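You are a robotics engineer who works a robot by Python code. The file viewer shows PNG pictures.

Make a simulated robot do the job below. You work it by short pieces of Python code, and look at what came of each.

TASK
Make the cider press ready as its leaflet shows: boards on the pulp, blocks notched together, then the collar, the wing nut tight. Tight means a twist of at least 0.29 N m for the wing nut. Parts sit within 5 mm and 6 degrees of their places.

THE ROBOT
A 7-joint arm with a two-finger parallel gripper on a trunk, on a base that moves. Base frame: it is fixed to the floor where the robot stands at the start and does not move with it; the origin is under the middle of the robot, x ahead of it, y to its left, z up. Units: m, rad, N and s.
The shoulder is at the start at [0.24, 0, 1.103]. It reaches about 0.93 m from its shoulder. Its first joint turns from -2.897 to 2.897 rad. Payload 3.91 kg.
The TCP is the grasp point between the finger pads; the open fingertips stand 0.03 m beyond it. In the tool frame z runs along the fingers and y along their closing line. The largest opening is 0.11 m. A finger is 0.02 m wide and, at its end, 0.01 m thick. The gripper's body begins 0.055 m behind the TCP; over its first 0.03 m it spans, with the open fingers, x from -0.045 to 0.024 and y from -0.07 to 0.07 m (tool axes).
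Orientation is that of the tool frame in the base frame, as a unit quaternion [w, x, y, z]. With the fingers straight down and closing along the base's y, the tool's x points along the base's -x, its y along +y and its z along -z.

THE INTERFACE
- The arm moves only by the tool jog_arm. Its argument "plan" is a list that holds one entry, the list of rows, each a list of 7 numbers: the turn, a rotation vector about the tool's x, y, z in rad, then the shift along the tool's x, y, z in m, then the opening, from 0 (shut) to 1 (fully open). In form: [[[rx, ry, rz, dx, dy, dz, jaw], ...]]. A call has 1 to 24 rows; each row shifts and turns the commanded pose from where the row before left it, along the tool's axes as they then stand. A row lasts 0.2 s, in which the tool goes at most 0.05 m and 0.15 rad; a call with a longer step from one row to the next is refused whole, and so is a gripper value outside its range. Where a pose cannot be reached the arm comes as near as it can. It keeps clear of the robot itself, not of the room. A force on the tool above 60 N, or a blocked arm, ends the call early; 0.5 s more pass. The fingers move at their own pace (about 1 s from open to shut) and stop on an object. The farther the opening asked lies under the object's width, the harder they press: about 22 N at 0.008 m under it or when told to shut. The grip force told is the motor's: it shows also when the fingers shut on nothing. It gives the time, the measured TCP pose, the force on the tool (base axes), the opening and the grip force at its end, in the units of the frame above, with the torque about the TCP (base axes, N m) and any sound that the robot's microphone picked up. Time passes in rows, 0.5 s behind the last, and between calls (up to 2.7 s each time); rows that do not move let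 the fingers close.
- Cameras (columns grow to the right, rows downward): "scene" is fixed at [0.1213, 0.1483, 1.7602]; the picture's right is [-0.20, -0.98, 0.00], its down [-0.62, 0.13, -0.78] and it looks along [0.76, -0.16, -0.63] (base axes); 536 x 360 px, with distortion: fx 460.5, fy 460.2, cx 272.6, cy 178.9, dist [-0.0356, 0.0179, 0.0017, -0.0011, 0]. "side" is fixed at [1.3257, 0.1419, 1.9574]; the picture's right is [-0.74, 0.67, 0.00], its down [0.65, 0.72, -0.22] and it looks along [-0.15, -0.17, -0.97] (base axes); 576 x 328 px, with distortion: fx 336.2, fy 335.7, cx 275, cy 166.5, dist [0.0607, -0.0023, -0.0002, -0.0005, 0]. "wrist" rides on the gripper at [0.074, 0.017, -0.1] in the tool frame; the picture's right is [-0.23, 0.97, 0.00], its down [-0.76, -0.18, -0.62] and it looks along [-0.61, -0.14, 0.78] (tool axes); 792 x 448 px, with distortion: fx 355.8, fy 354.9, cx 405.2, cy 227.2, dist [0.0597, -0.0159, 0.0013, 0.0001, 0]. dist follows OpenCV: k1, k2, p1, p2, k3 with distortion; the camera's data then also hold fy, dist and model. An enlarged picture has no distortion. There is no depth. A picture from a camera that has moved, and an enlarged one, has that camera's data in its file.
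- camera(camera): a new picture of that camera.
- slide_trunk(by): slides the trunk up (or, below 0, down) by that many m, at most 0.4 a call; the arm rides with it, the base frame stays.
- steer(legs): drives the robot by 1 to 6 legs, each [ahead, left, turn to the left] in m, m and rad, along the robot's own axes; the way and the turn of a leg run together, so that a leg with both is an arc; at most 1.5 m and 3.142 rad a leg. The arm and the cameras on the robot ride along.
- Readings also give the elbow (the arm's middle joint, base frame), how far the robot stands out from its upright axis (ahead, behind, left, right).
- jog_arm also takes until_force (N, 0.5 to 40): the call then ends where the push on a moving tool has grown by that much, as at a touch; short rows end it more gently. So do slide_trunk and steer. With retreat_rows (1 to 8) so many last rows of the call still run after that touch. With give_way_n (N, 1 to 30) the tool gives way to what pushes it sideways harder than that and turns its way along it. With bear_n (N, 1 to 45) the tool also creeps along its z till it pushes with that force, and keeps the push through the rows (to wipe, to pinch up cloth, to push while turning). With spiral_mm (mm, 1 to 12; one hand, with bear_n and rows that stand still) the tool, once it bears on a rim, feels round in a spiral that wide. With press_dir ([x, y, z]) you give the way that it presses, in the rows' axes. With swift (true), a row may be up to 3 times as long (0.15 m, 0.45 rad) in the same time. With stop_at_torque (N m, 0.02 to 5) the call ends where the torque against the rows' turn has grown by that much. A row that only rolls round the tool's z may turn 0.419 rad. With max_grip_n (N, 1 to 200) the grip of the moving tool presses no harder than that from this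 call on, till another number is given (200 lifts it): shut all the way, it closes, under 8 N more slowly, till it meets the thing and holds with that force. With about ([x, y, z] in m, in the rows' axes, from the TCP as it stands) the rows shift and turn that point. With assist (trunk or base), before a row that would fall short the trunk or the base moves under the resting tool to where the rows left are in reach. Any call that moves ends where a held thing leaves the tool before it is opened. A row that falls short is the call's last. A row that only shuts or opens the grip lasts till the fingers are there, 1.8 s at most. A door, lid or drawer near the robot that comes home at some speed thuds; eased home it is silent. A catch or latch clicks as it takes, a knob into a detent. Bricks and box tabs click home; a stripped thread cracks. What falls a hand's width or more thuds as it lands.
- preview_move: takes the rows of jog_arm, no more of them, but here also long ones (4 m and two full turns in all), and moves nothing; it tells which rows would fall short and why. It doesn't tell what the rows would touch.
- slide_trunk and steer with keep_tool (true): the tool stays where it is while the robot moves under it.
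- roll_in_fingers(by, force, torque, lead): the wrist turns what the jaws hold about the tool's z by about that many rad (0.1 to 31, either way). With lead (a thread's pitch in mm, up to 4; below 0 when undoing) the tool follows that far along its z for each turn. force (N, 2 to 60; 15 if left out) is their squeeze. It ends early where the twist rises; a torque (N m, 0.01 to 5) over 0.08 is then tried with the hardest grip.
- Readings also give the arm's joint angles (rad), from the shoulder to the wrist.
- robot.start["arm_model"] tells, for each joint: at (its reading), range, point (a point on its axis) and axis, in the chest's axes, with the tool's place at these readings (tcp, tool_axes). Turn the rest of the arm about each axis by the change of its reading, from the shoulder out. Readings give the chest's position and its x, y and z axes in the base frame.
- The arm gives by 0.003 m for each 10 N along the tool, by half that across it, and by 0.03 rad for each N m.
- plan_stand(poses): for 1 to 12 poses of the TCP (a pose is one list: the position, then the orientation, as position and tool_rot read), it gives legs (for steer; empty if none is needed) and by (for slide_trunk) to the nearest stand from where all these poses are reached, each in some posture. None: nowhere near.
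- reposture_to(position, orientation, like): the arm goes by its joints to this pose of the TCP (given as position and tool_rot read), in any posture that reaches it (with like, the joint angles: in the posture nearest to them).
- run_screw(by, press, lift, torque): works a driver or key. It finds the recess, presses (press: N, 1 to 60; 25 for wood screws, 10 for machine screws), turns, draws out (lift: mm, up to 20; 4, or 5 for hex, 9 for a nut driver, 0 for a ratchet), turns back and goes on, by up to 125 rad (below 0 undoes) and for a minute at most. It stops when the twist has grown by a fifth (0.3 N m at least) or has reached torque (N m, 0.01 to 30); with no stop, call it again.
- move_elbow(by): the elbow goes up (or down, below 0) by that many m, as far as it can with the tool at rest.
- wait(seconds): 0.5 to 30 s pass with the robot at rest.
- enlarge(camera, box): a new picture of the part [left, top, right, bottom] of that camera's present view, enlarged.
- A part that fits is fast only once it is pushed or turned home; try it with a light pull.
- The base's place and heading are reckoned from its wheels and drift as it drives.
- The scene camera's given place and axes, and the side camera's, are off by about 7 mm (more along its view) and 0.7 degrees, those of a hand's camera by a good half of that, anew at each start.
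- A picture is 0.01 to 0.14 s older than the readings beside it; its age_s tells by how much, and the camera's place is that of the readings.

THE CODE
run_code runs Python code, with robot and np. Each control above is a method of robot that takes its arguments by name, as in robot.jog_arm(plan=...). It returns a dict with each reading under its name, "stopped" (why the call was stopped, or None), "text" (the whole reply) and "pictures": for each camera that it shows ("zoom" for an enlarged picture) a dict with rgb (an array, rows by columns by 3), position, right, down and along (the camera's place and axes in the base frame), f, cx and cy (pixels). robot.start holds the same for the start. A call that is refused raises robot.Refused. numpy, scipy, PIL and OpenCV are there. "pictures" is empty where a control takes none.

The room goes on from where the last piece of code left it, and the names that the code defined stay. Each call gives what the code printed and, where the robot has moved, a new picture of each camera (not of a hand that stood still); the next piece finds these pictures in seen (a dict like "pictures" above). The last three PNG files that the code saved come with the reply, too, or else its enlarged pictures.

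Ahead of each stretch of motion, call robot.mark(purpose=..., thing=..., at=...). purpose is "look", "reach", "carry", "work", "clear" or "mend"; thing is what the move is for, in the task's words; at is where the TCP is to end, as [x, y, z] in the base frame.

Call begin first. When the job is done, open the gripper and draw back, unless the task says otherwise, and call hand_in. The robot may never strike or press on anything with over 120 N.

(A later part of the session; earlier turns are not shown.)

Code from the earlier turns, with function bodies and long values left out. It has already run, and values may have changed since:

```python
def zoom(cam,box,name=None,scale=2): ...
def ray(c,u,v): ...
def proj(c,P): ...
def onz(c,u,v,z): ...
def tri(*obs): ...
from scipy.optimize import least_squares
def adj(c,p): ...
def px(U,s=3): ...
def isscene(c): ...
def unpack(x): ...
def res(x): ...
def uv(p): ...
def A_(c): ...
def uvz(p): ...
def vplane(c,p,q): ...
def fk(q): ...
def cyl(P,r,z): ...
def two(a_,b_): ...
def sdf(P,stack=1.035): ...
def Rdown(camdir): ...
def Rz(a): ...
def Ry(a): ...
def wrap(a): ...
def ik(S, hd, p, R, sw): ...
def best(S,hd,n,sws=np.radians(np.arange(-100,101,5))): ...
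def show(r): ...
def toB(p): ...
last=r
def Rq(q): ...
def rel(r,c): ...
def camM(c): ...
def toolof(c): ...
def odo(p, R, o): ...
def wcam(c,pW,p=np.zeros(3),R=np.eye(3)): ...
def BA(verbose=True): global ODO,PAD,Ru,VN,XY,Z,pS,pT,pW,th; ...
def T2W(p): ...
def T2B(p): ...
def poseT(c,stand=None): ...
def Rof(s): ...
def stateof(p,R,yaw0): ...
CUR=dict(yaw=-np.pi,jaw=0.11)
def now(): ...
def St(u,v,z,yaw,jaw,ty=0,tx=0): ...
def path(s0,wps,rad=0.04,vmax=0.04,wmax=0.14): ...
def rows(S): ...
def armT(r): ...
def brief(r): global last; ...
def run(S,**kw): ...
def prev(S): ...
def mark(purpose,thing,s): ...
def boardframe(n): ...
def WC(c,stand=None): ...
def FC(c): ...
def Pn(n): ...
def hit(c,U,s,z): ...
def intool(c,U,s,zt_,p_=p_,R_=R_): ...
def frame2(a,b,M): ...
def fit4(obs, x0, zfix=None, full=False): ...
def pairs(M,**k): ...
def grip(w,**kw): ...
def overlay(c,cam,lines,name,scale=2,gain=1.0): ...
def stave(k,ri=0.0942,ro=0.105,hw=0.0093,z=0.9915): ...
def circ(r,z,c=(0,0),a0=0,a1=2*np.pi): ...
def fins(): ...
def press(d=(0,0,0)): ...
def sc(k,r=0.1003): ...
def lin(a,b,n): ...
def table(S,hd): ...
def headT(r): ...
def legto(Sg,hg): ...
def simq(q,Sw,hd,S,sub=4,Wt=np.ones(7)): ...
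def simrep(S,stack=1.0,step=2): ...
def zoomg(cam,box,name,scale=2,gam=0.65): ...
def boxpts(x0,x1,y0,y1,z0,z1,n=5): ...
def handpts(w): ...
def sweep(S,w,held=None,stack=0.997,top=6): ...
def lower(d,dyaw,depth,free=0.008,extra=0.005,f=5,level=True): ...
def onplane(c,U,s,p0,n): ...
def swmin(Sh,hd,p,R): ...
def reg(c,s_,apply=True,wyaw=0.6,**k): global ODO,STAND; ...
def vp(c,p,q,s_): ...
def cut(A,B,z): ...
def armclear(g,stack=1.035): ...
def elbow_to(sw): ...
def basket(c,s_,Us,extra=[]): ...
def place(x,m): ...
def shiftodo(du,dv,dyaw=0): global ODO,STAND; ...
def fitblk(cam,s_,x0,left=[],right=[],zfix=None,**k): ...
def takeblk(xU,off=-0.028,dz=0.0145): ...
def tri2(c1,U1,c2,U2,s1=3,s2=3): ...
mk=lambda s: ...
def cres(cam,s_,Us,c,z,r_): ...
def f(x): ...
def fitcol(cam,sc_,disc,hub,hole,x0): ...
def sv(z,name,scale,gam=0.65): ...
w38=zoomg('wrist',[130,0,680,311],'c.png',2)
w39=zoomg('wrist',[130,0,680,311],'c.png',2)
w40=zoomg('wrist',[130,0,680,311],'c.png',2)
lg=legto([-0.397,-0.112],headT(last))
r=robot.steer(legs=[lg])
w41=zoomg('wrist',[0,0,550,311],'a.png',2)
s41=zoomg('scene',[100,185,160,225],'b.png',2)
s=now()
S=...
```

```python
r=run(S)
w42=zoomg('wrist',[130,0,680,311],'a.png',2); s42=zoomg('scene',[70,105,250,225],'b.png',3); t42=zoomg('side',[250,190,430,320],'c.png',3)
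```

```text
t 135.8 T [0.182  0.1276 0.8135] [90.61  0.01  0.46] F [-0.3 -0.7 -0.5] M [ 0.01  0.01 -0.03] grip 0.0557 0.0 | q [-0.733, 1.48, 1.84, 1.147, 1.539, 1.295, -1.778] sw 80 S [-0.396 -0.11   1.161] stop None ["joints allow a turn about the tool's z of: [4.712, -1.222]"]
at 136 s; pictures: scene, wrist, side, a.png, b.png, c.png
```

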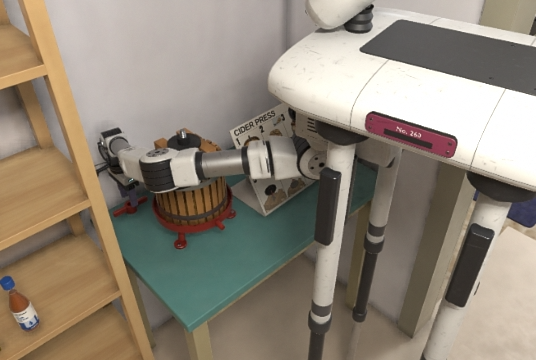

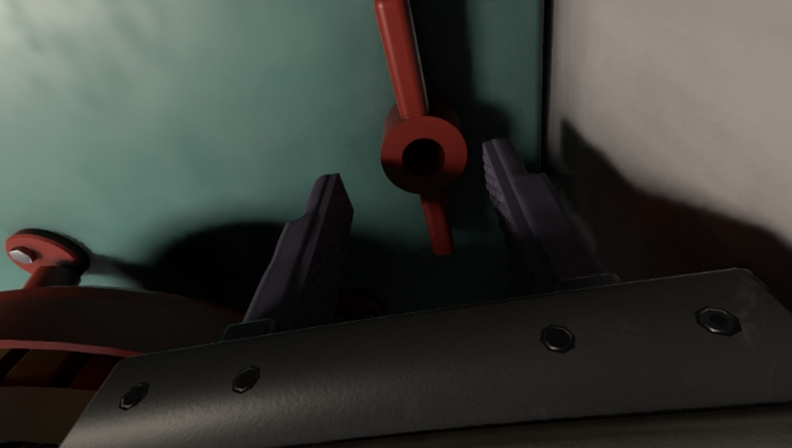

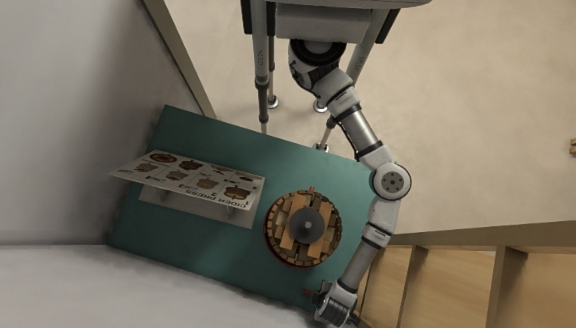

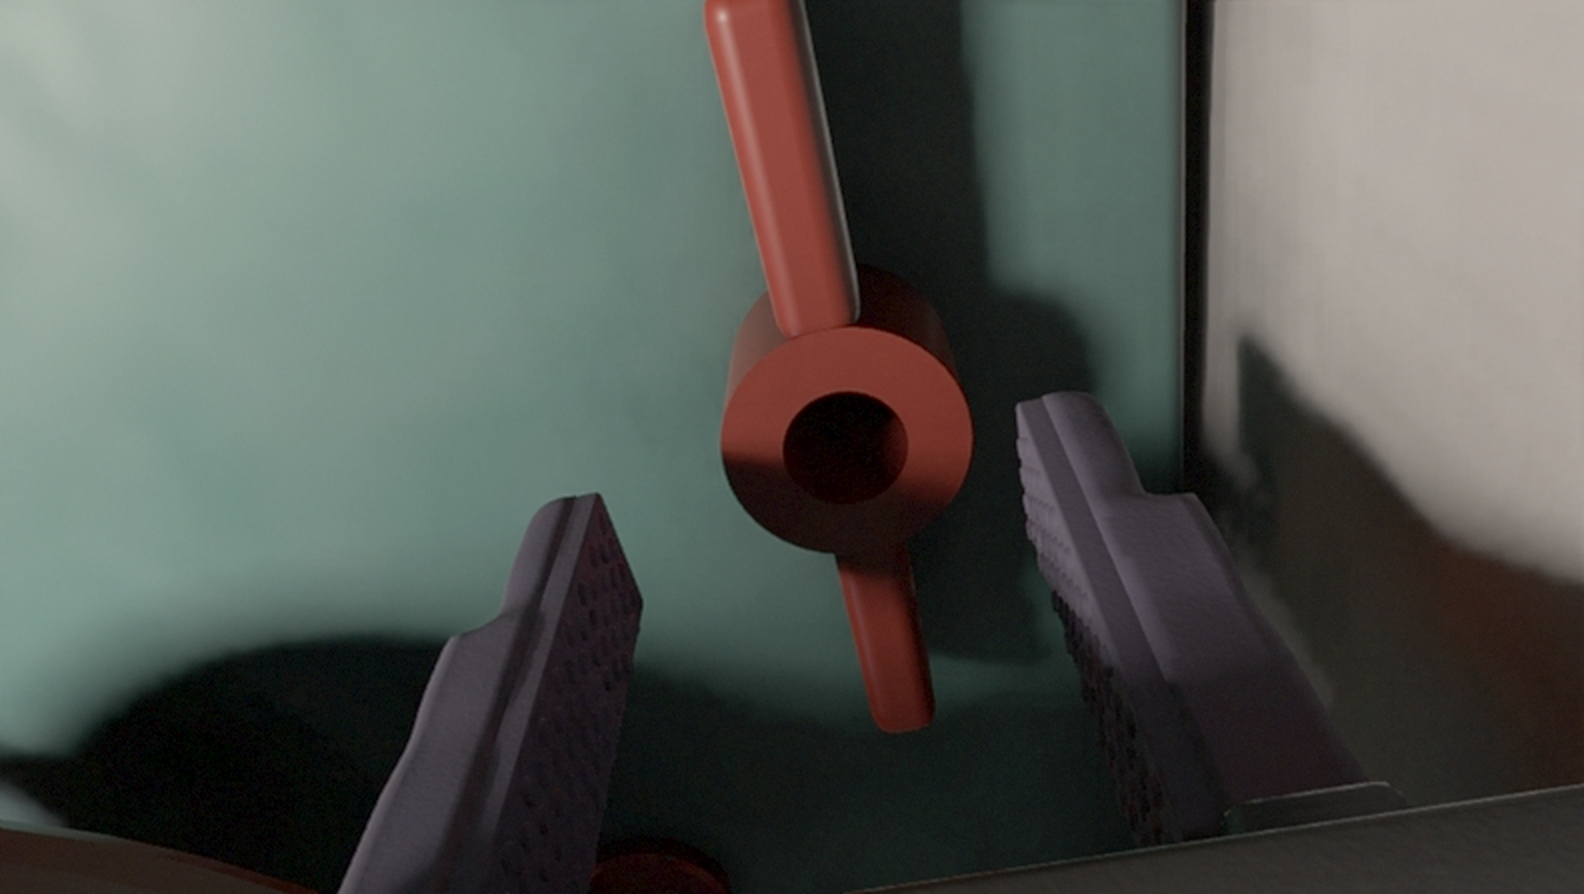

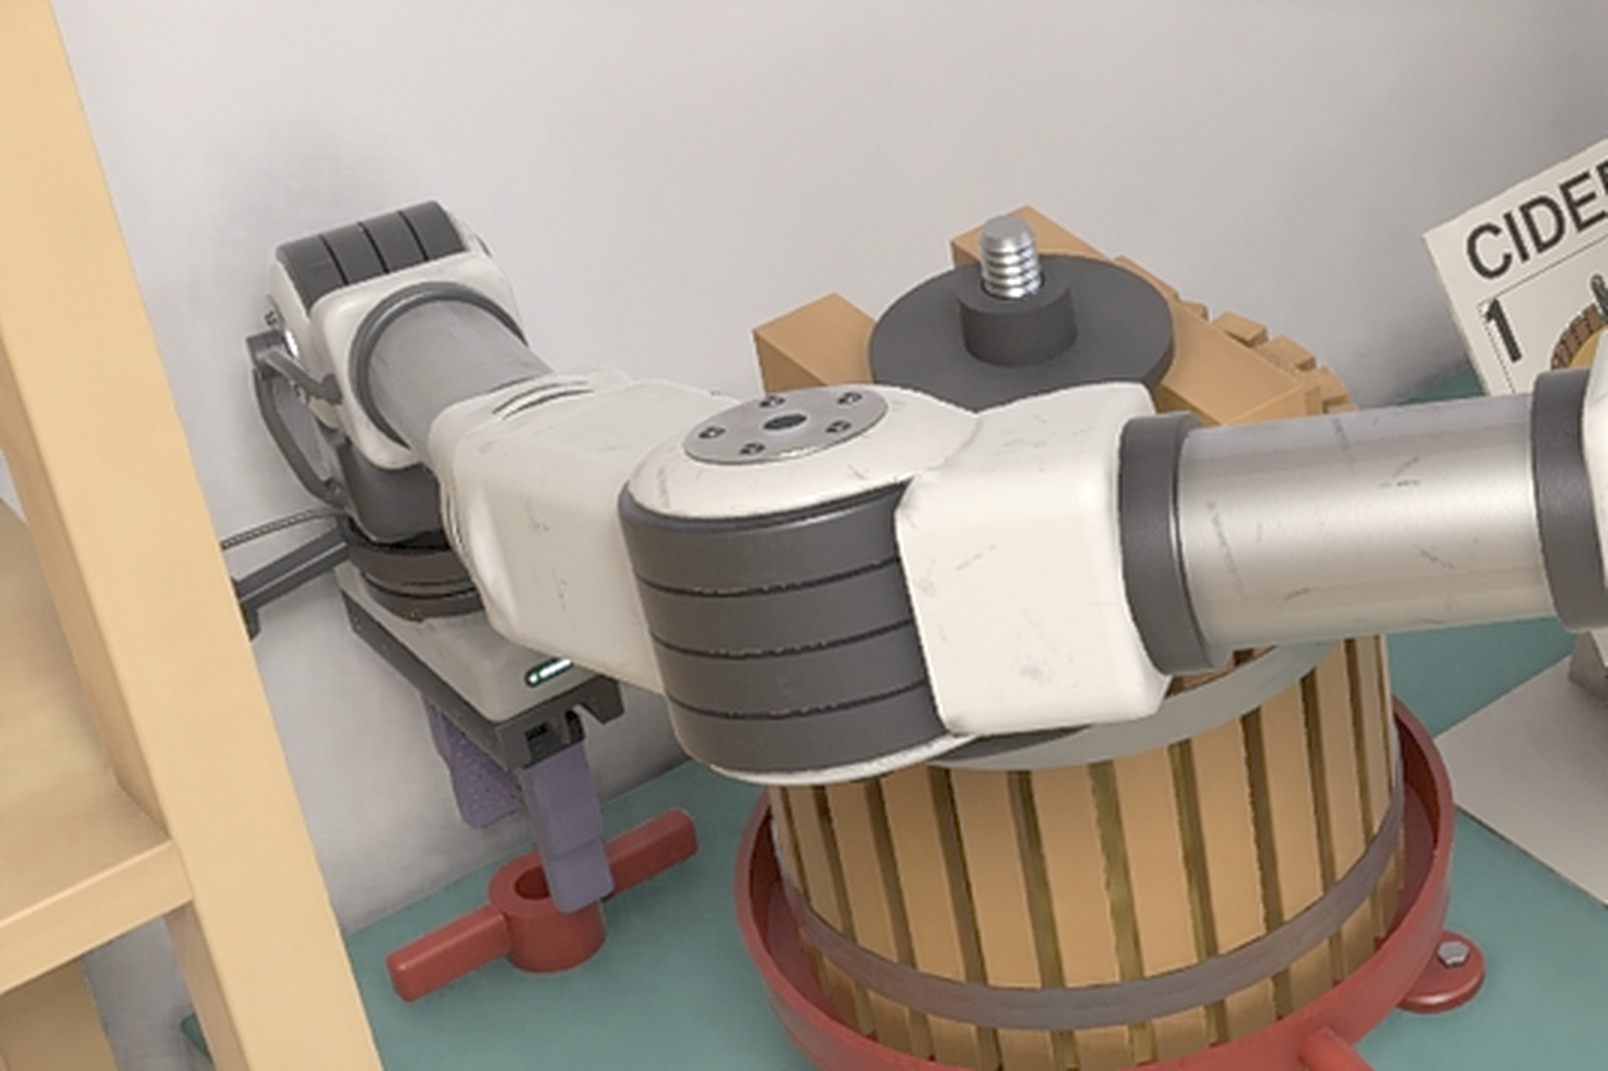

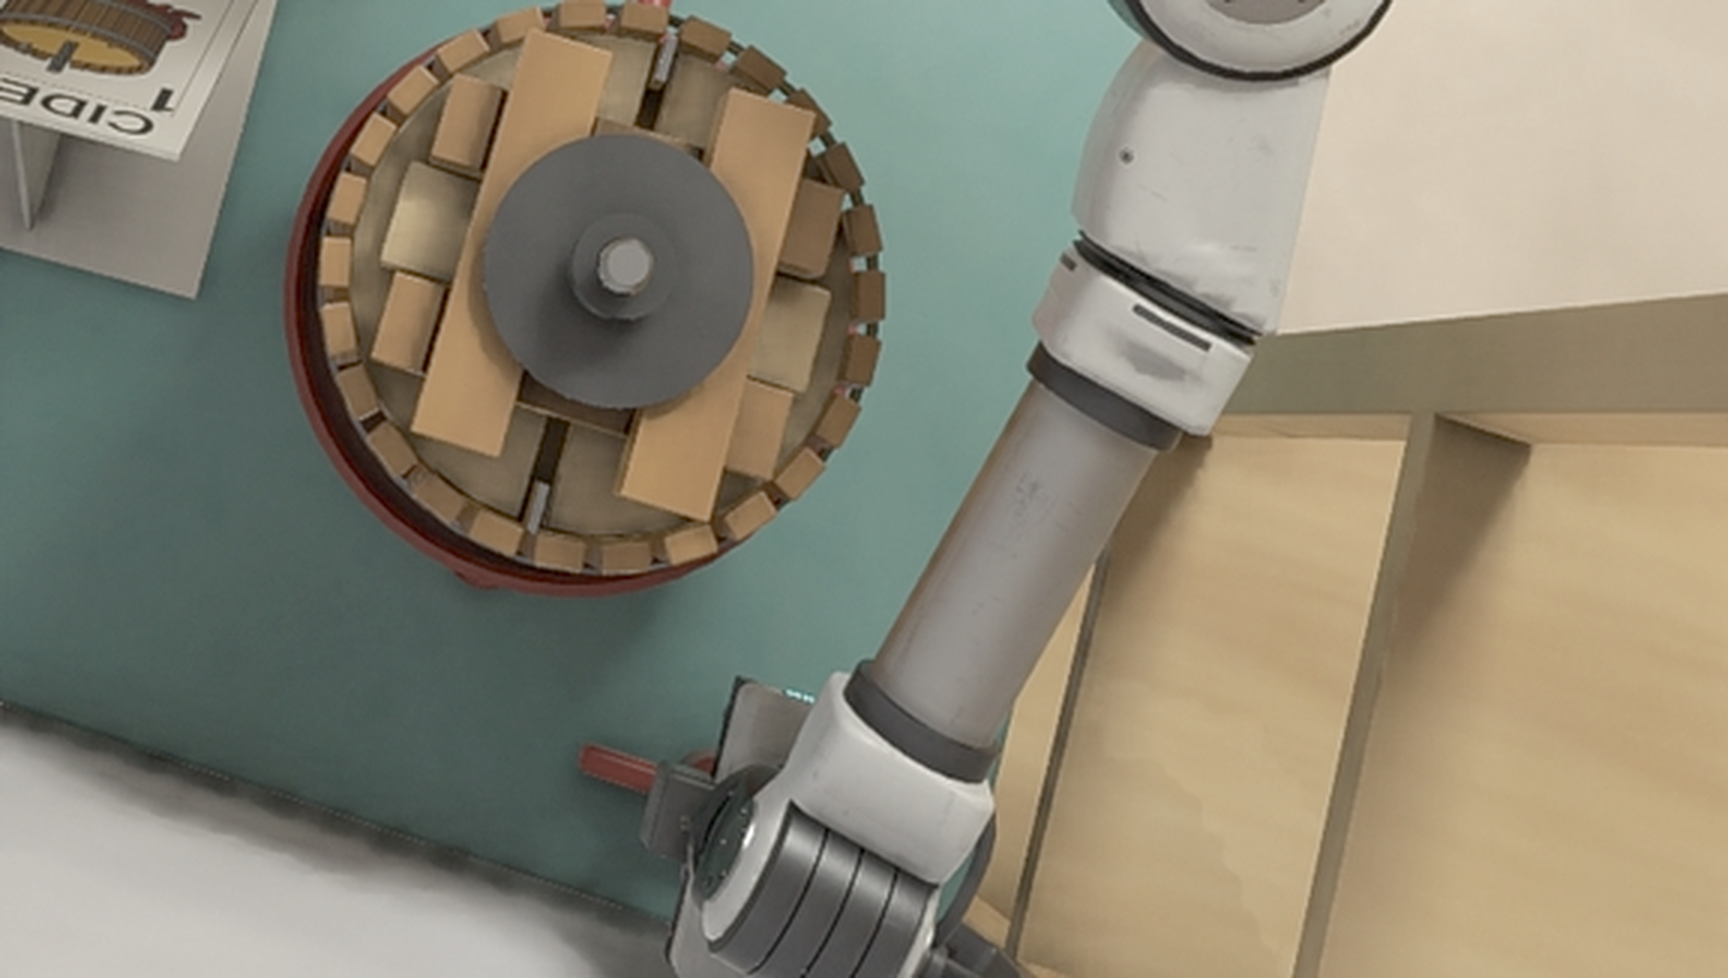

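```python
cam=WC(w42); hub=[(721,443),(973,432),(847,326),(848,553)]; hole=[(783,450),(907,443),(846,391),(845,503)]
for z in (0.766,0.768,0.770):
    s_=least_squares(lambda x: cres(cam,2,hub,x[:2],z,x[2])+cres(cam,2,hole,x[:2],z,x[3]),[0.186,0.128,0.019,0.0095],x_scale=1e-3); print(z,s_.x,s_.fun.std())
cs=FC(s41)
s_=least_squares(lambda x: cres(cs,2,[(431,353),(641,320),(557,269),(517,405)],x[:2],0.768,x[2])+cres(cs,2,[(484,345),(589,328),(547,302),(527,371)],x[:2],0.768,x[3]),[0.186,0.128,0.019,0.0095],x_scale=1e-3); print(s_.x,s_.fun.std())
s=now(); print(s, last['position'])
# fingertip seen by the scene camera
cs=FC(s42); R=Rof(s)
for P in [(0.0075,-0.036,0.03),(-0.0075,-0.036,0.03),(0.0075,0.028,0.03)]:
    print(P,(R@P+s[:3]),(proj(cs,(R@P+s[:3])[None])+0.5)*3-0.5)
s43=zoomg('scene',[105,175,165,215],'b.png',3); cs=FC(s43)
for P in [(0.0075,-0.036,0.03),(-0.0075,-0.036,0.03),(0.0075,0.028,0.03),(-0.0075,0.028,0.03)]:
    print(P,(proj(cs,(R@P+s[:3])[None])+0.5)*3-0.5)
```

```text
0.766 [0.1863 0.127  0.0192 0.0095] 0.1163709485350259
0.768 [0.1864 0.128  0.0189 0.0094] 0.11474985732658274
0.77 [0.1865 0.1291 0.0187 0.0092] 0.11312876611814243
[0.1862 0.1274 0.0189 0.0095] 0.08227048989714603
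[0.182  0.1276 0.8135 1.5814 0.0002 0.008  0.056 ] [1.3195, 0.3686, 0.8135]
(0.0075, -0.036, 0.03) [0.1457 0.1347 0.7838] [[570.7027 914.2124]]
(-0.0075, -0.036, 0.03) [0.1459 0.1197 0.7838] [[607.3912 894.9383]]
(0.0075, 0.028, 0.03) [0.2097 0.1354 0.7833] [[481.1979 832.12  ]]
(0.0075, -0.036, 0.03) [[760.399  862.9189]]
(-0.0075, -0.036, 0.03) [[870.462  805.0977]]
(0.0075, 0.028, 0.03) [[491.8913 616.6476]]
(-0.0075, 0.028, 0.03) [[600.7159 561.5406]]
at 136 s; pictures: b.png
```

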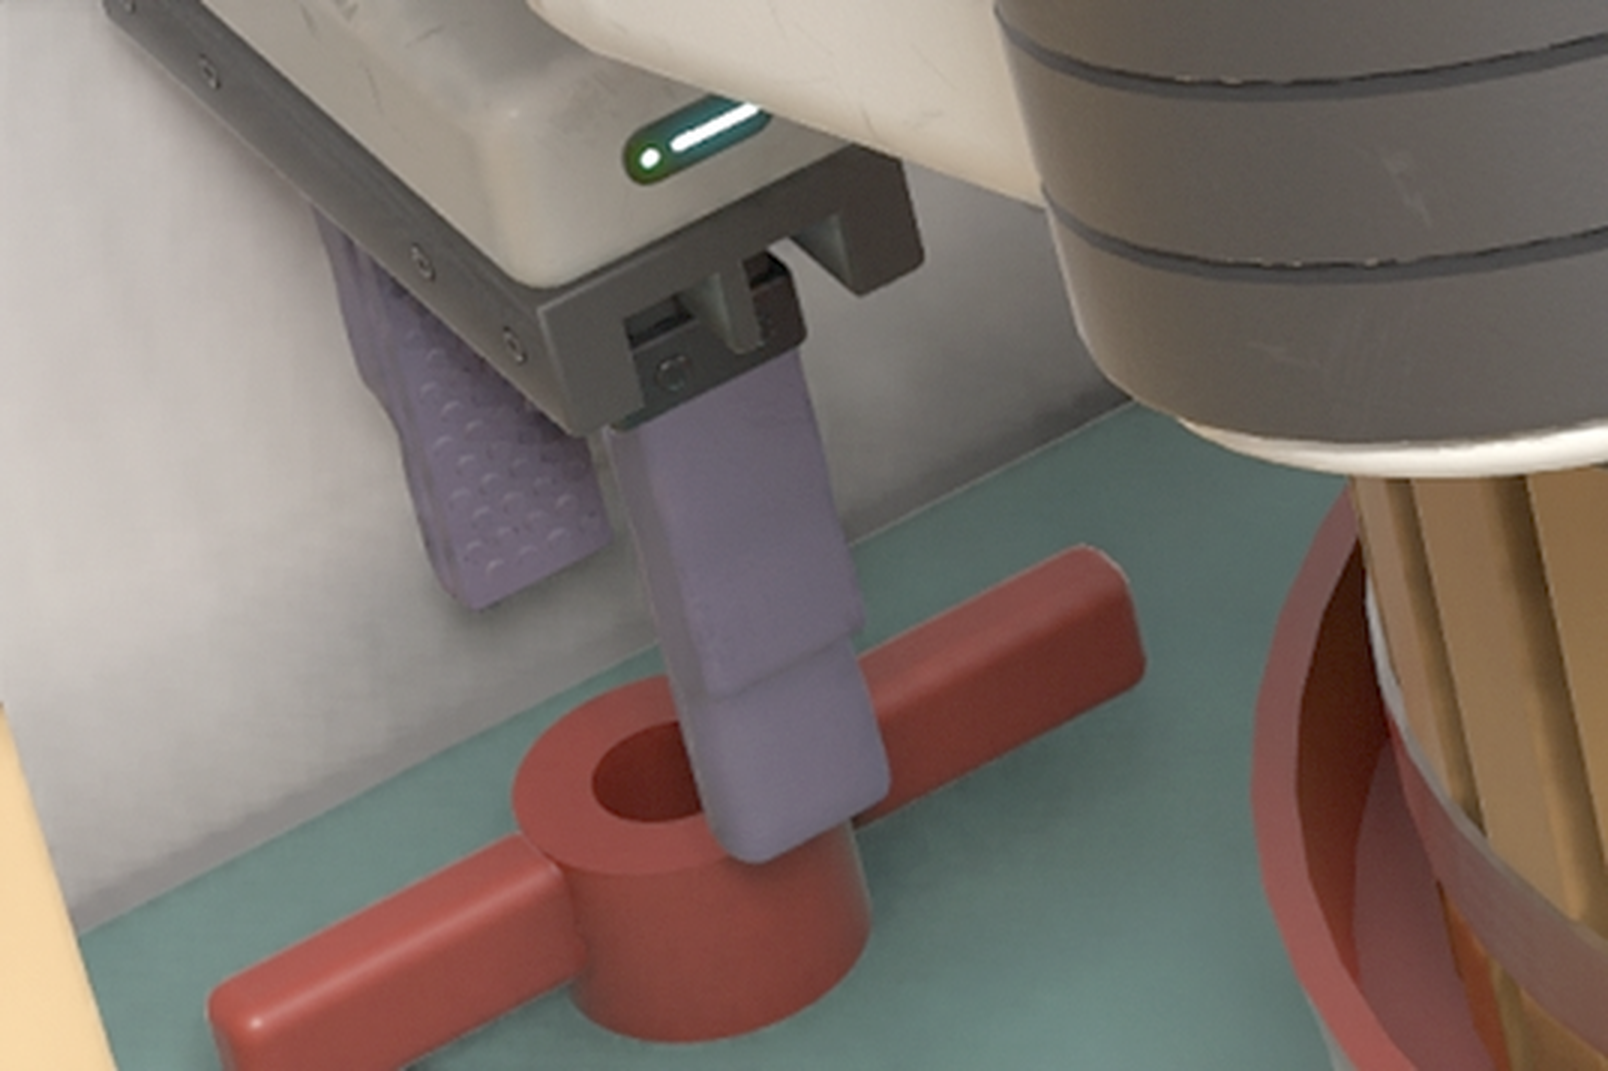

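```python
s=now(); m=St(0.1862,0.128,0.801,90.8,0.056); g=St(0.1862,0.128,0.775,90.8,0.056)
r=run(np.vstack([lin(s,m,3),lin(m,g,6)[1:]]),until_force=8)
w44=zoomg('wrist',[130,0,680,311],'a.png',2); s44=zoomg('scene',[100,180,160,220],'b.png',2)
```

```text
t 138.0 T [0.186  0.1289 0.7773] [90.58 -0.07 -0.32] F [ 0.3  0.7 -0.1] M [0.   0.   0.02] grip 0.0557 0.1 | q [-0.705, 1.421, 1.862, 1.077, 1.566, 1.237, -1.752] sw 80 S [-0.396 -0.11   1.161] stop None ["joints allow a turn about the tool's z of: [4.712, -1.222]"]
at 138 s; pictures: scene, wrist, side, a.png, b.png
```

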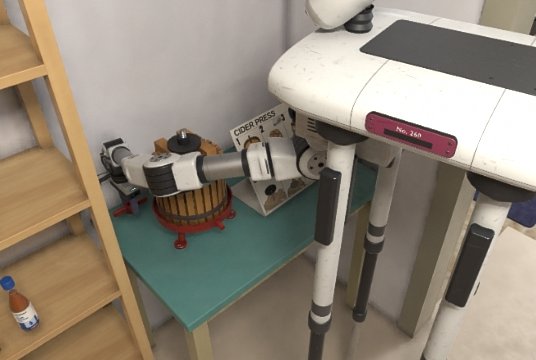

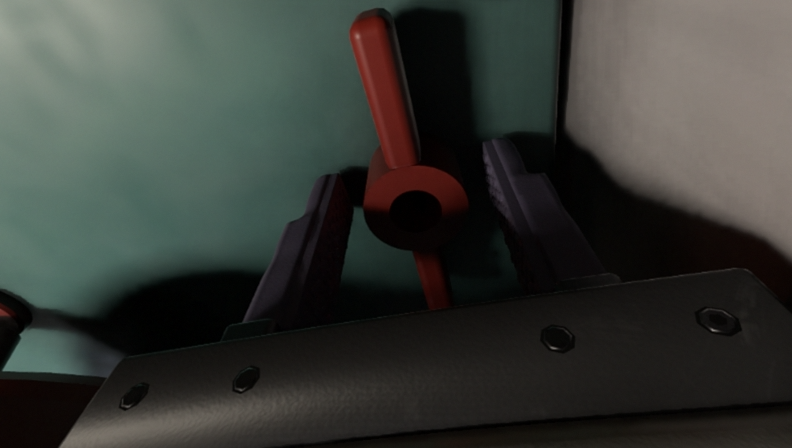

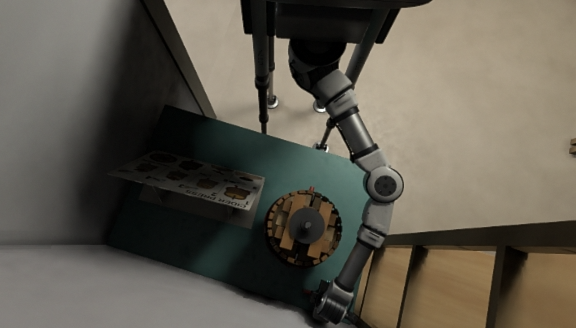

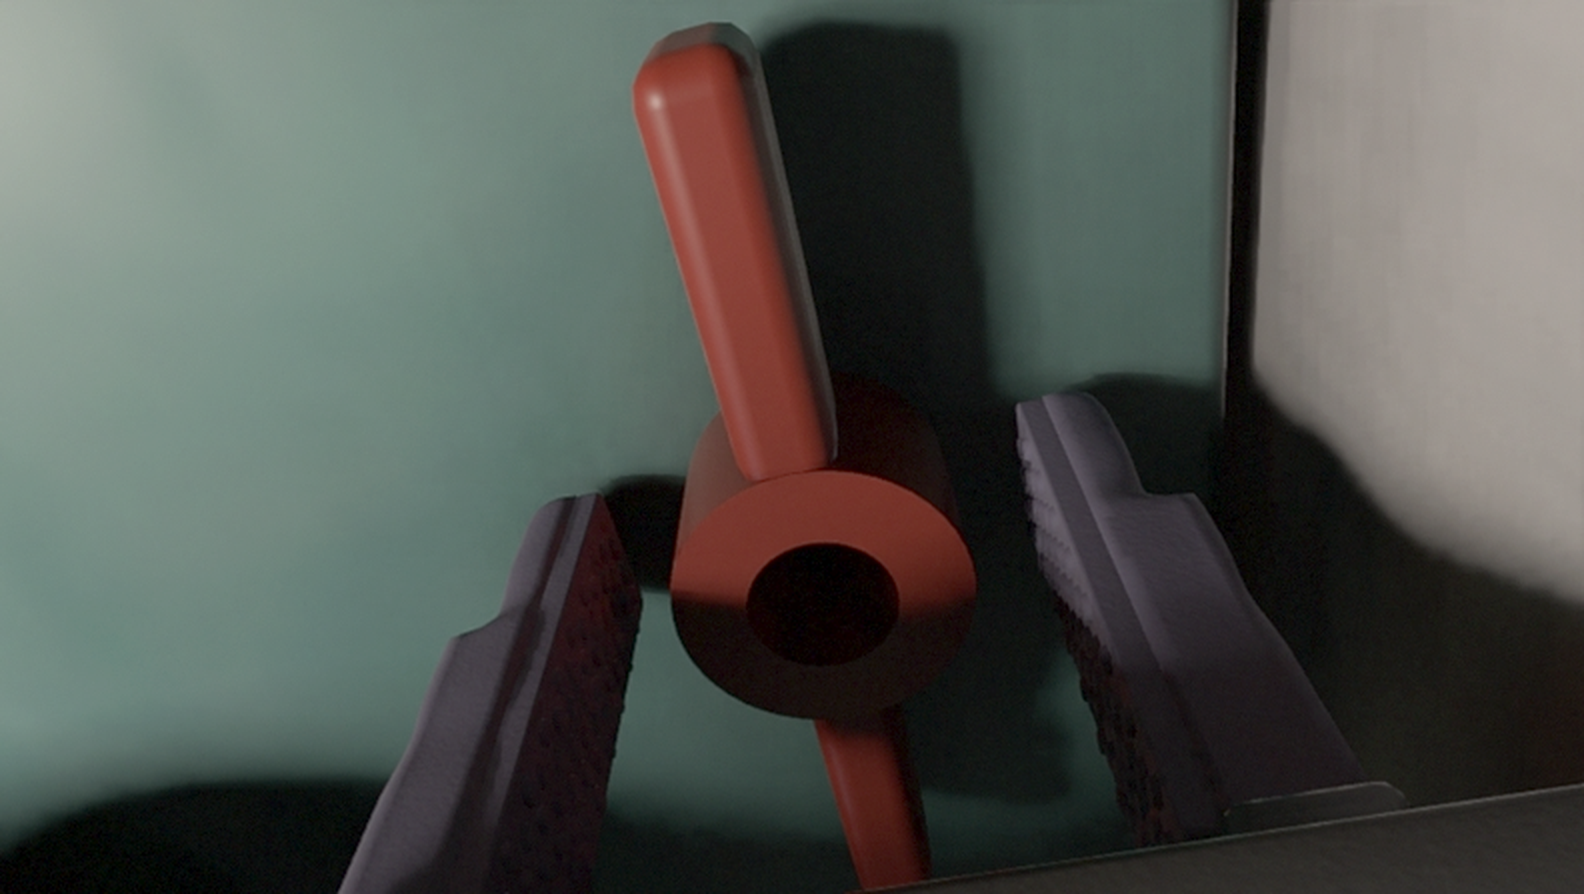

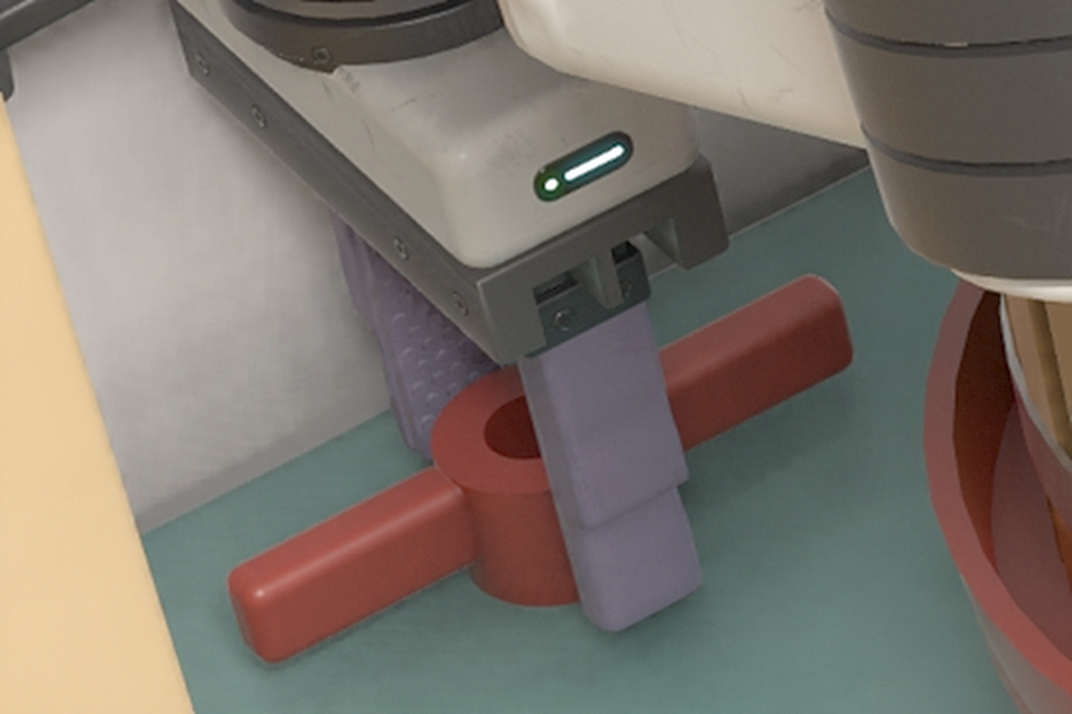

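```python
def fitnut(cam,sc_,hub,hole,x0):
    s=least_squares(lambda x: cres(cam,sc_,hub,x[:2],x[2],0.0189)+cres(cam,sc_,hole,x[:2],x[2],0.0094),x0,x_scale=1e-3); print('nut',s.x,s.fun.std()); return s.x
x=fitnut(WC(w44),2,[(671,598),(977,590),(827,470),(822,719)],[(747,606),(900,601),(825,543),(822,666)],[0.186,0.128,0.768])
s=now(); print(Rof(s).T@(x-s[:3]))
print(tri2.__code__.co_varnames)
for U,c in [((826,668),w39),((819,645),w38)]:
    p,R=poseT(c); print('spindle in tool', R.T@(hit(WC(c),U,2,1.0826)-p))
```

```text
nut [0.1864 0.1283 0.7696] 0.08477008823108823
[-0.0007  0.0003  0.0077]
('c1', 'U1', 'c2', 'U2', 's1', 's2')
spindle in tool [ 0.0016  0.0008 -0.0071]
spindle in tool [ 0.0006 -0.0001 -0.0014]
at 138 s; pictures: none, as the robot has not moved
```

```python
r=robot.jog_arm(plan=[[[0,0,0,-0.001,0.0002,0.001,0.056/0.11],[0,0,0,0,0,0,0.024/0.11]]]); CUR['jaw']=0.024; brief(r)
w45=zoomg('wrist',[130,0,680,311],'a.png',2,0.5)
```

```text
t 138.9 T [0.1857 0.1286 0.7752] [90.51  0.03 -0.29] F [-0.3 -0.5  0.5] M [ 0.03  0.04 -0.01] grip 0.0377 21.4 | q [-0.703, 1.421, 1.864, 1.079, 1.567, 1.236, -1.754] sw 80 S [-0.396 -0.11   1.161] stop None ["joints allow a turn about the tool's z of: [4.712, -1.222]"]
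at 139 s; pictures: scene, wrist, side, a.png
```

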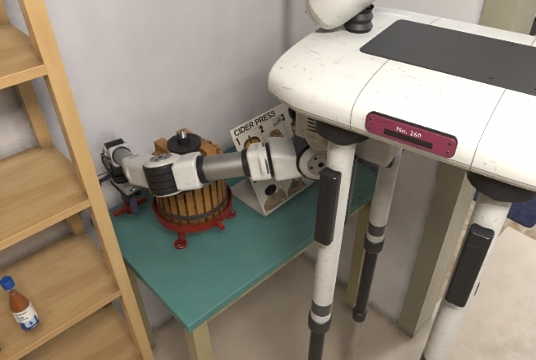

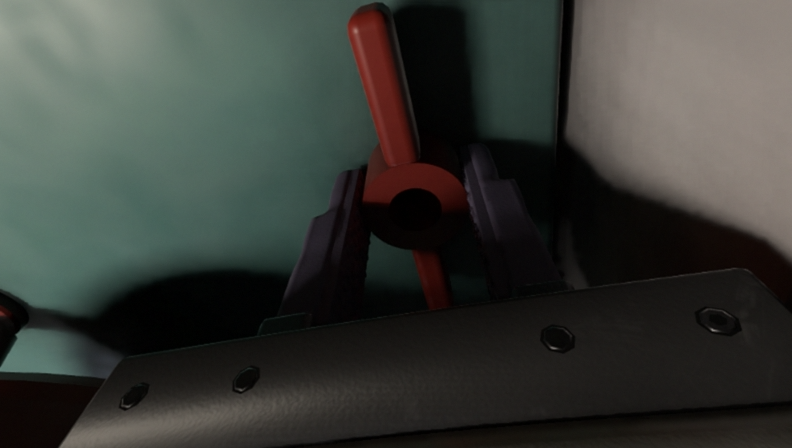

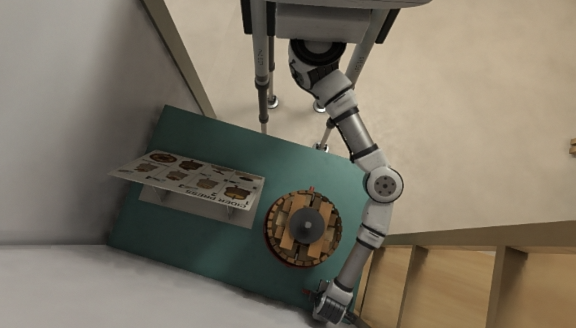

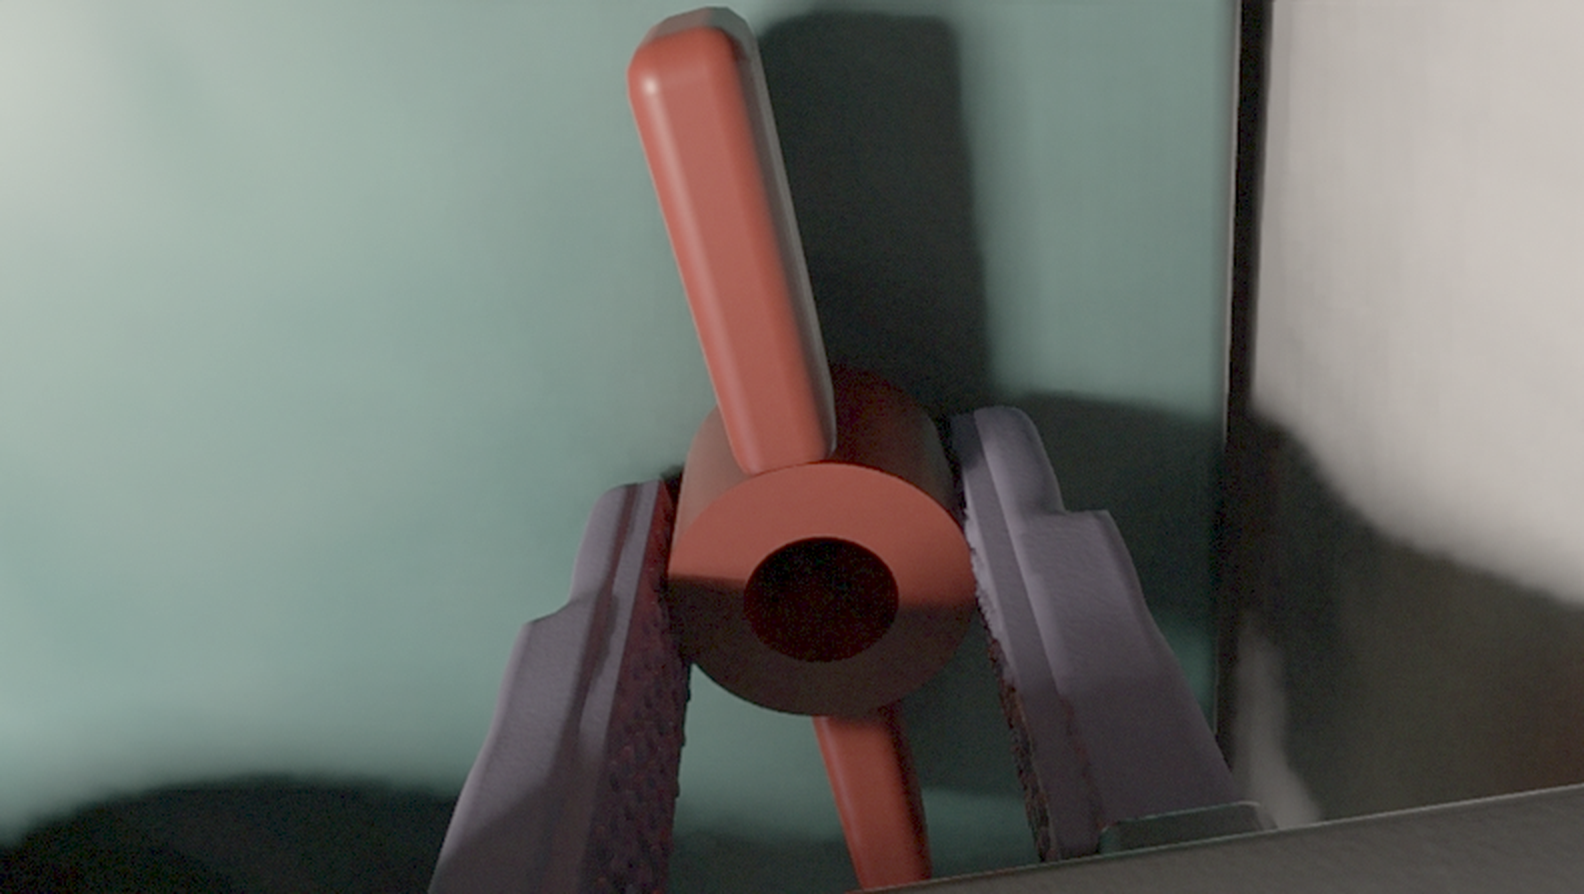

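```python
x=fitnut(WC(w45),2,[(668,590),(826,463),(818,716)],[(743,603),(899,597),(823,537),(820,662)],[0.186,0.128,0.768])
s=now(); NT=Rof(s).T@(x-s[:3]); NAX=Rof(s).T@[0,0,-1.]; print(NT,NAX)
g=St(0,0,1.129,105,0.024)
S=path(s,[St(0.185,0.128,0.80,90.5,0.024),St(0.174,0.126,0.86,90.5,0.024),St(0.172,0.124,1.06,90.5,0.024),St(0.10,0.07,1.145,95,0.024),St(0.01,0.007,1.145,104,0.024),g],rad=[0.01,0.03,0.05,0.04,0.015],vmax=0.035)
held=np.vstack([boxpts(-0.062,0.062,-0.007,0.007,0.006,0.027),boxpts(-0.019,0.019,-0.019,0.019,0.006,0.035)])
simrep(S,1.04,3); sweep(S,0.038,held=held,stack=1.045,top=8); p=prev(S)
```

```text
nut [0.1861 0.1293 0.7683] 0.12260433449626401
[0.0007 0.0003 0.0069] [-0.0004 -0.0051  1.    ]
[(0.817, 80, 37, 'shelf'), (0.92, 79, 27, 'shelf'), (1.024, 79, 31, 'shelf'), (1.11, 78, 47, 'shelf'), (1.145, 76, 85, 'shelf'), (1.129, 73, 116, 'shelf')] [-1.1587  2.0181  1.3636  2.009   1.0811  1.5551 -2.5024]
   ('body', 'wall') 8 [0.186 0.129 0.78 ]
   ('held', 'spindle') 10 [0.    0.    1.129]
   ('wrist', 'wall') 16 [0.185 0.128 0.789]
   ('fing', 'spindle') 20 [0.    0.    1.129]
   ('cam', 'wall') 30 [0.186 0.129 0.78 ]
   ('fing', 'wall') 32 [0.186 0.129 0.78 ]
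   ('cam', 'shelf') 39 [0.186 0.129 0.78 ]
   ('body', 'tray') 40 [0.186 0.129 0.78 ]
17 rows; every row is in reach
at 139 s; pictures: scene, wrist, side
```

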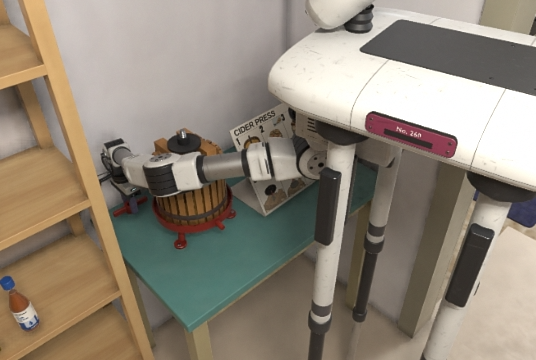

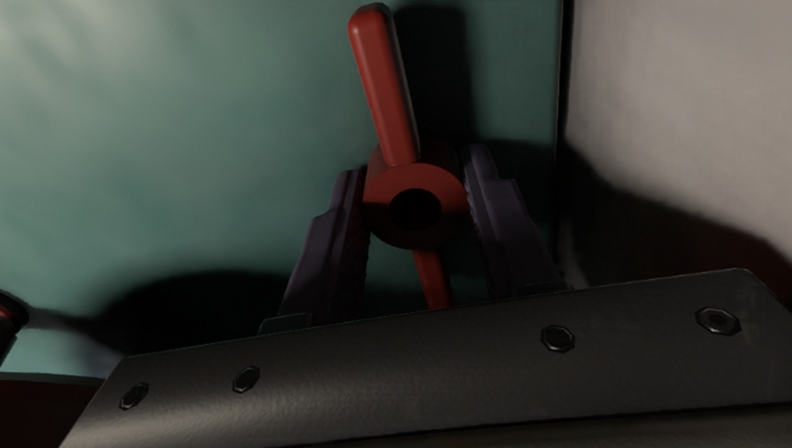

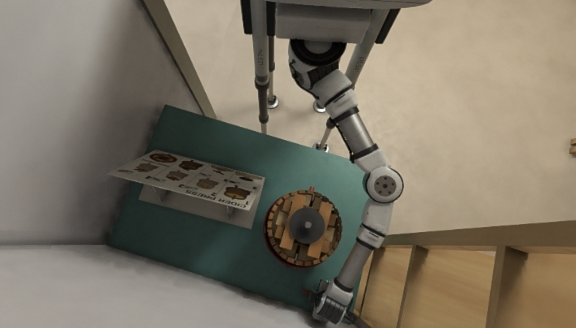

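```python
mark('carry','wing nut',St(0,0,1.114,105,0.024))
r=run(S)
w46=zoomg('wrist',[130,0,680,311],'a.png',2); t46=zoomg('side',[255,183,355,270],'b.png',3); s46=zoomg('scene',[143,100,233,166],'c.png',3)
```

```text
t 142.8 T [-0.0008 -0.0019  1.1285] [105.    -0.23   0.12] F [-0.9 -0.  -3.1] M [-0.01 -0.01  0.  ] grip 0.0376 21.8 | q [-1.138, 1.937, 1.319, 2.005, 1.129, 1.625, -2.538] sw 79 S [-0.396 -0.112  1.159] stop None ["joints allow a turn about the tool's z of: [5.585, -0.524]"]
at 143 s; pictures: scene, wrist, side, a.png, b.png, c.png
```

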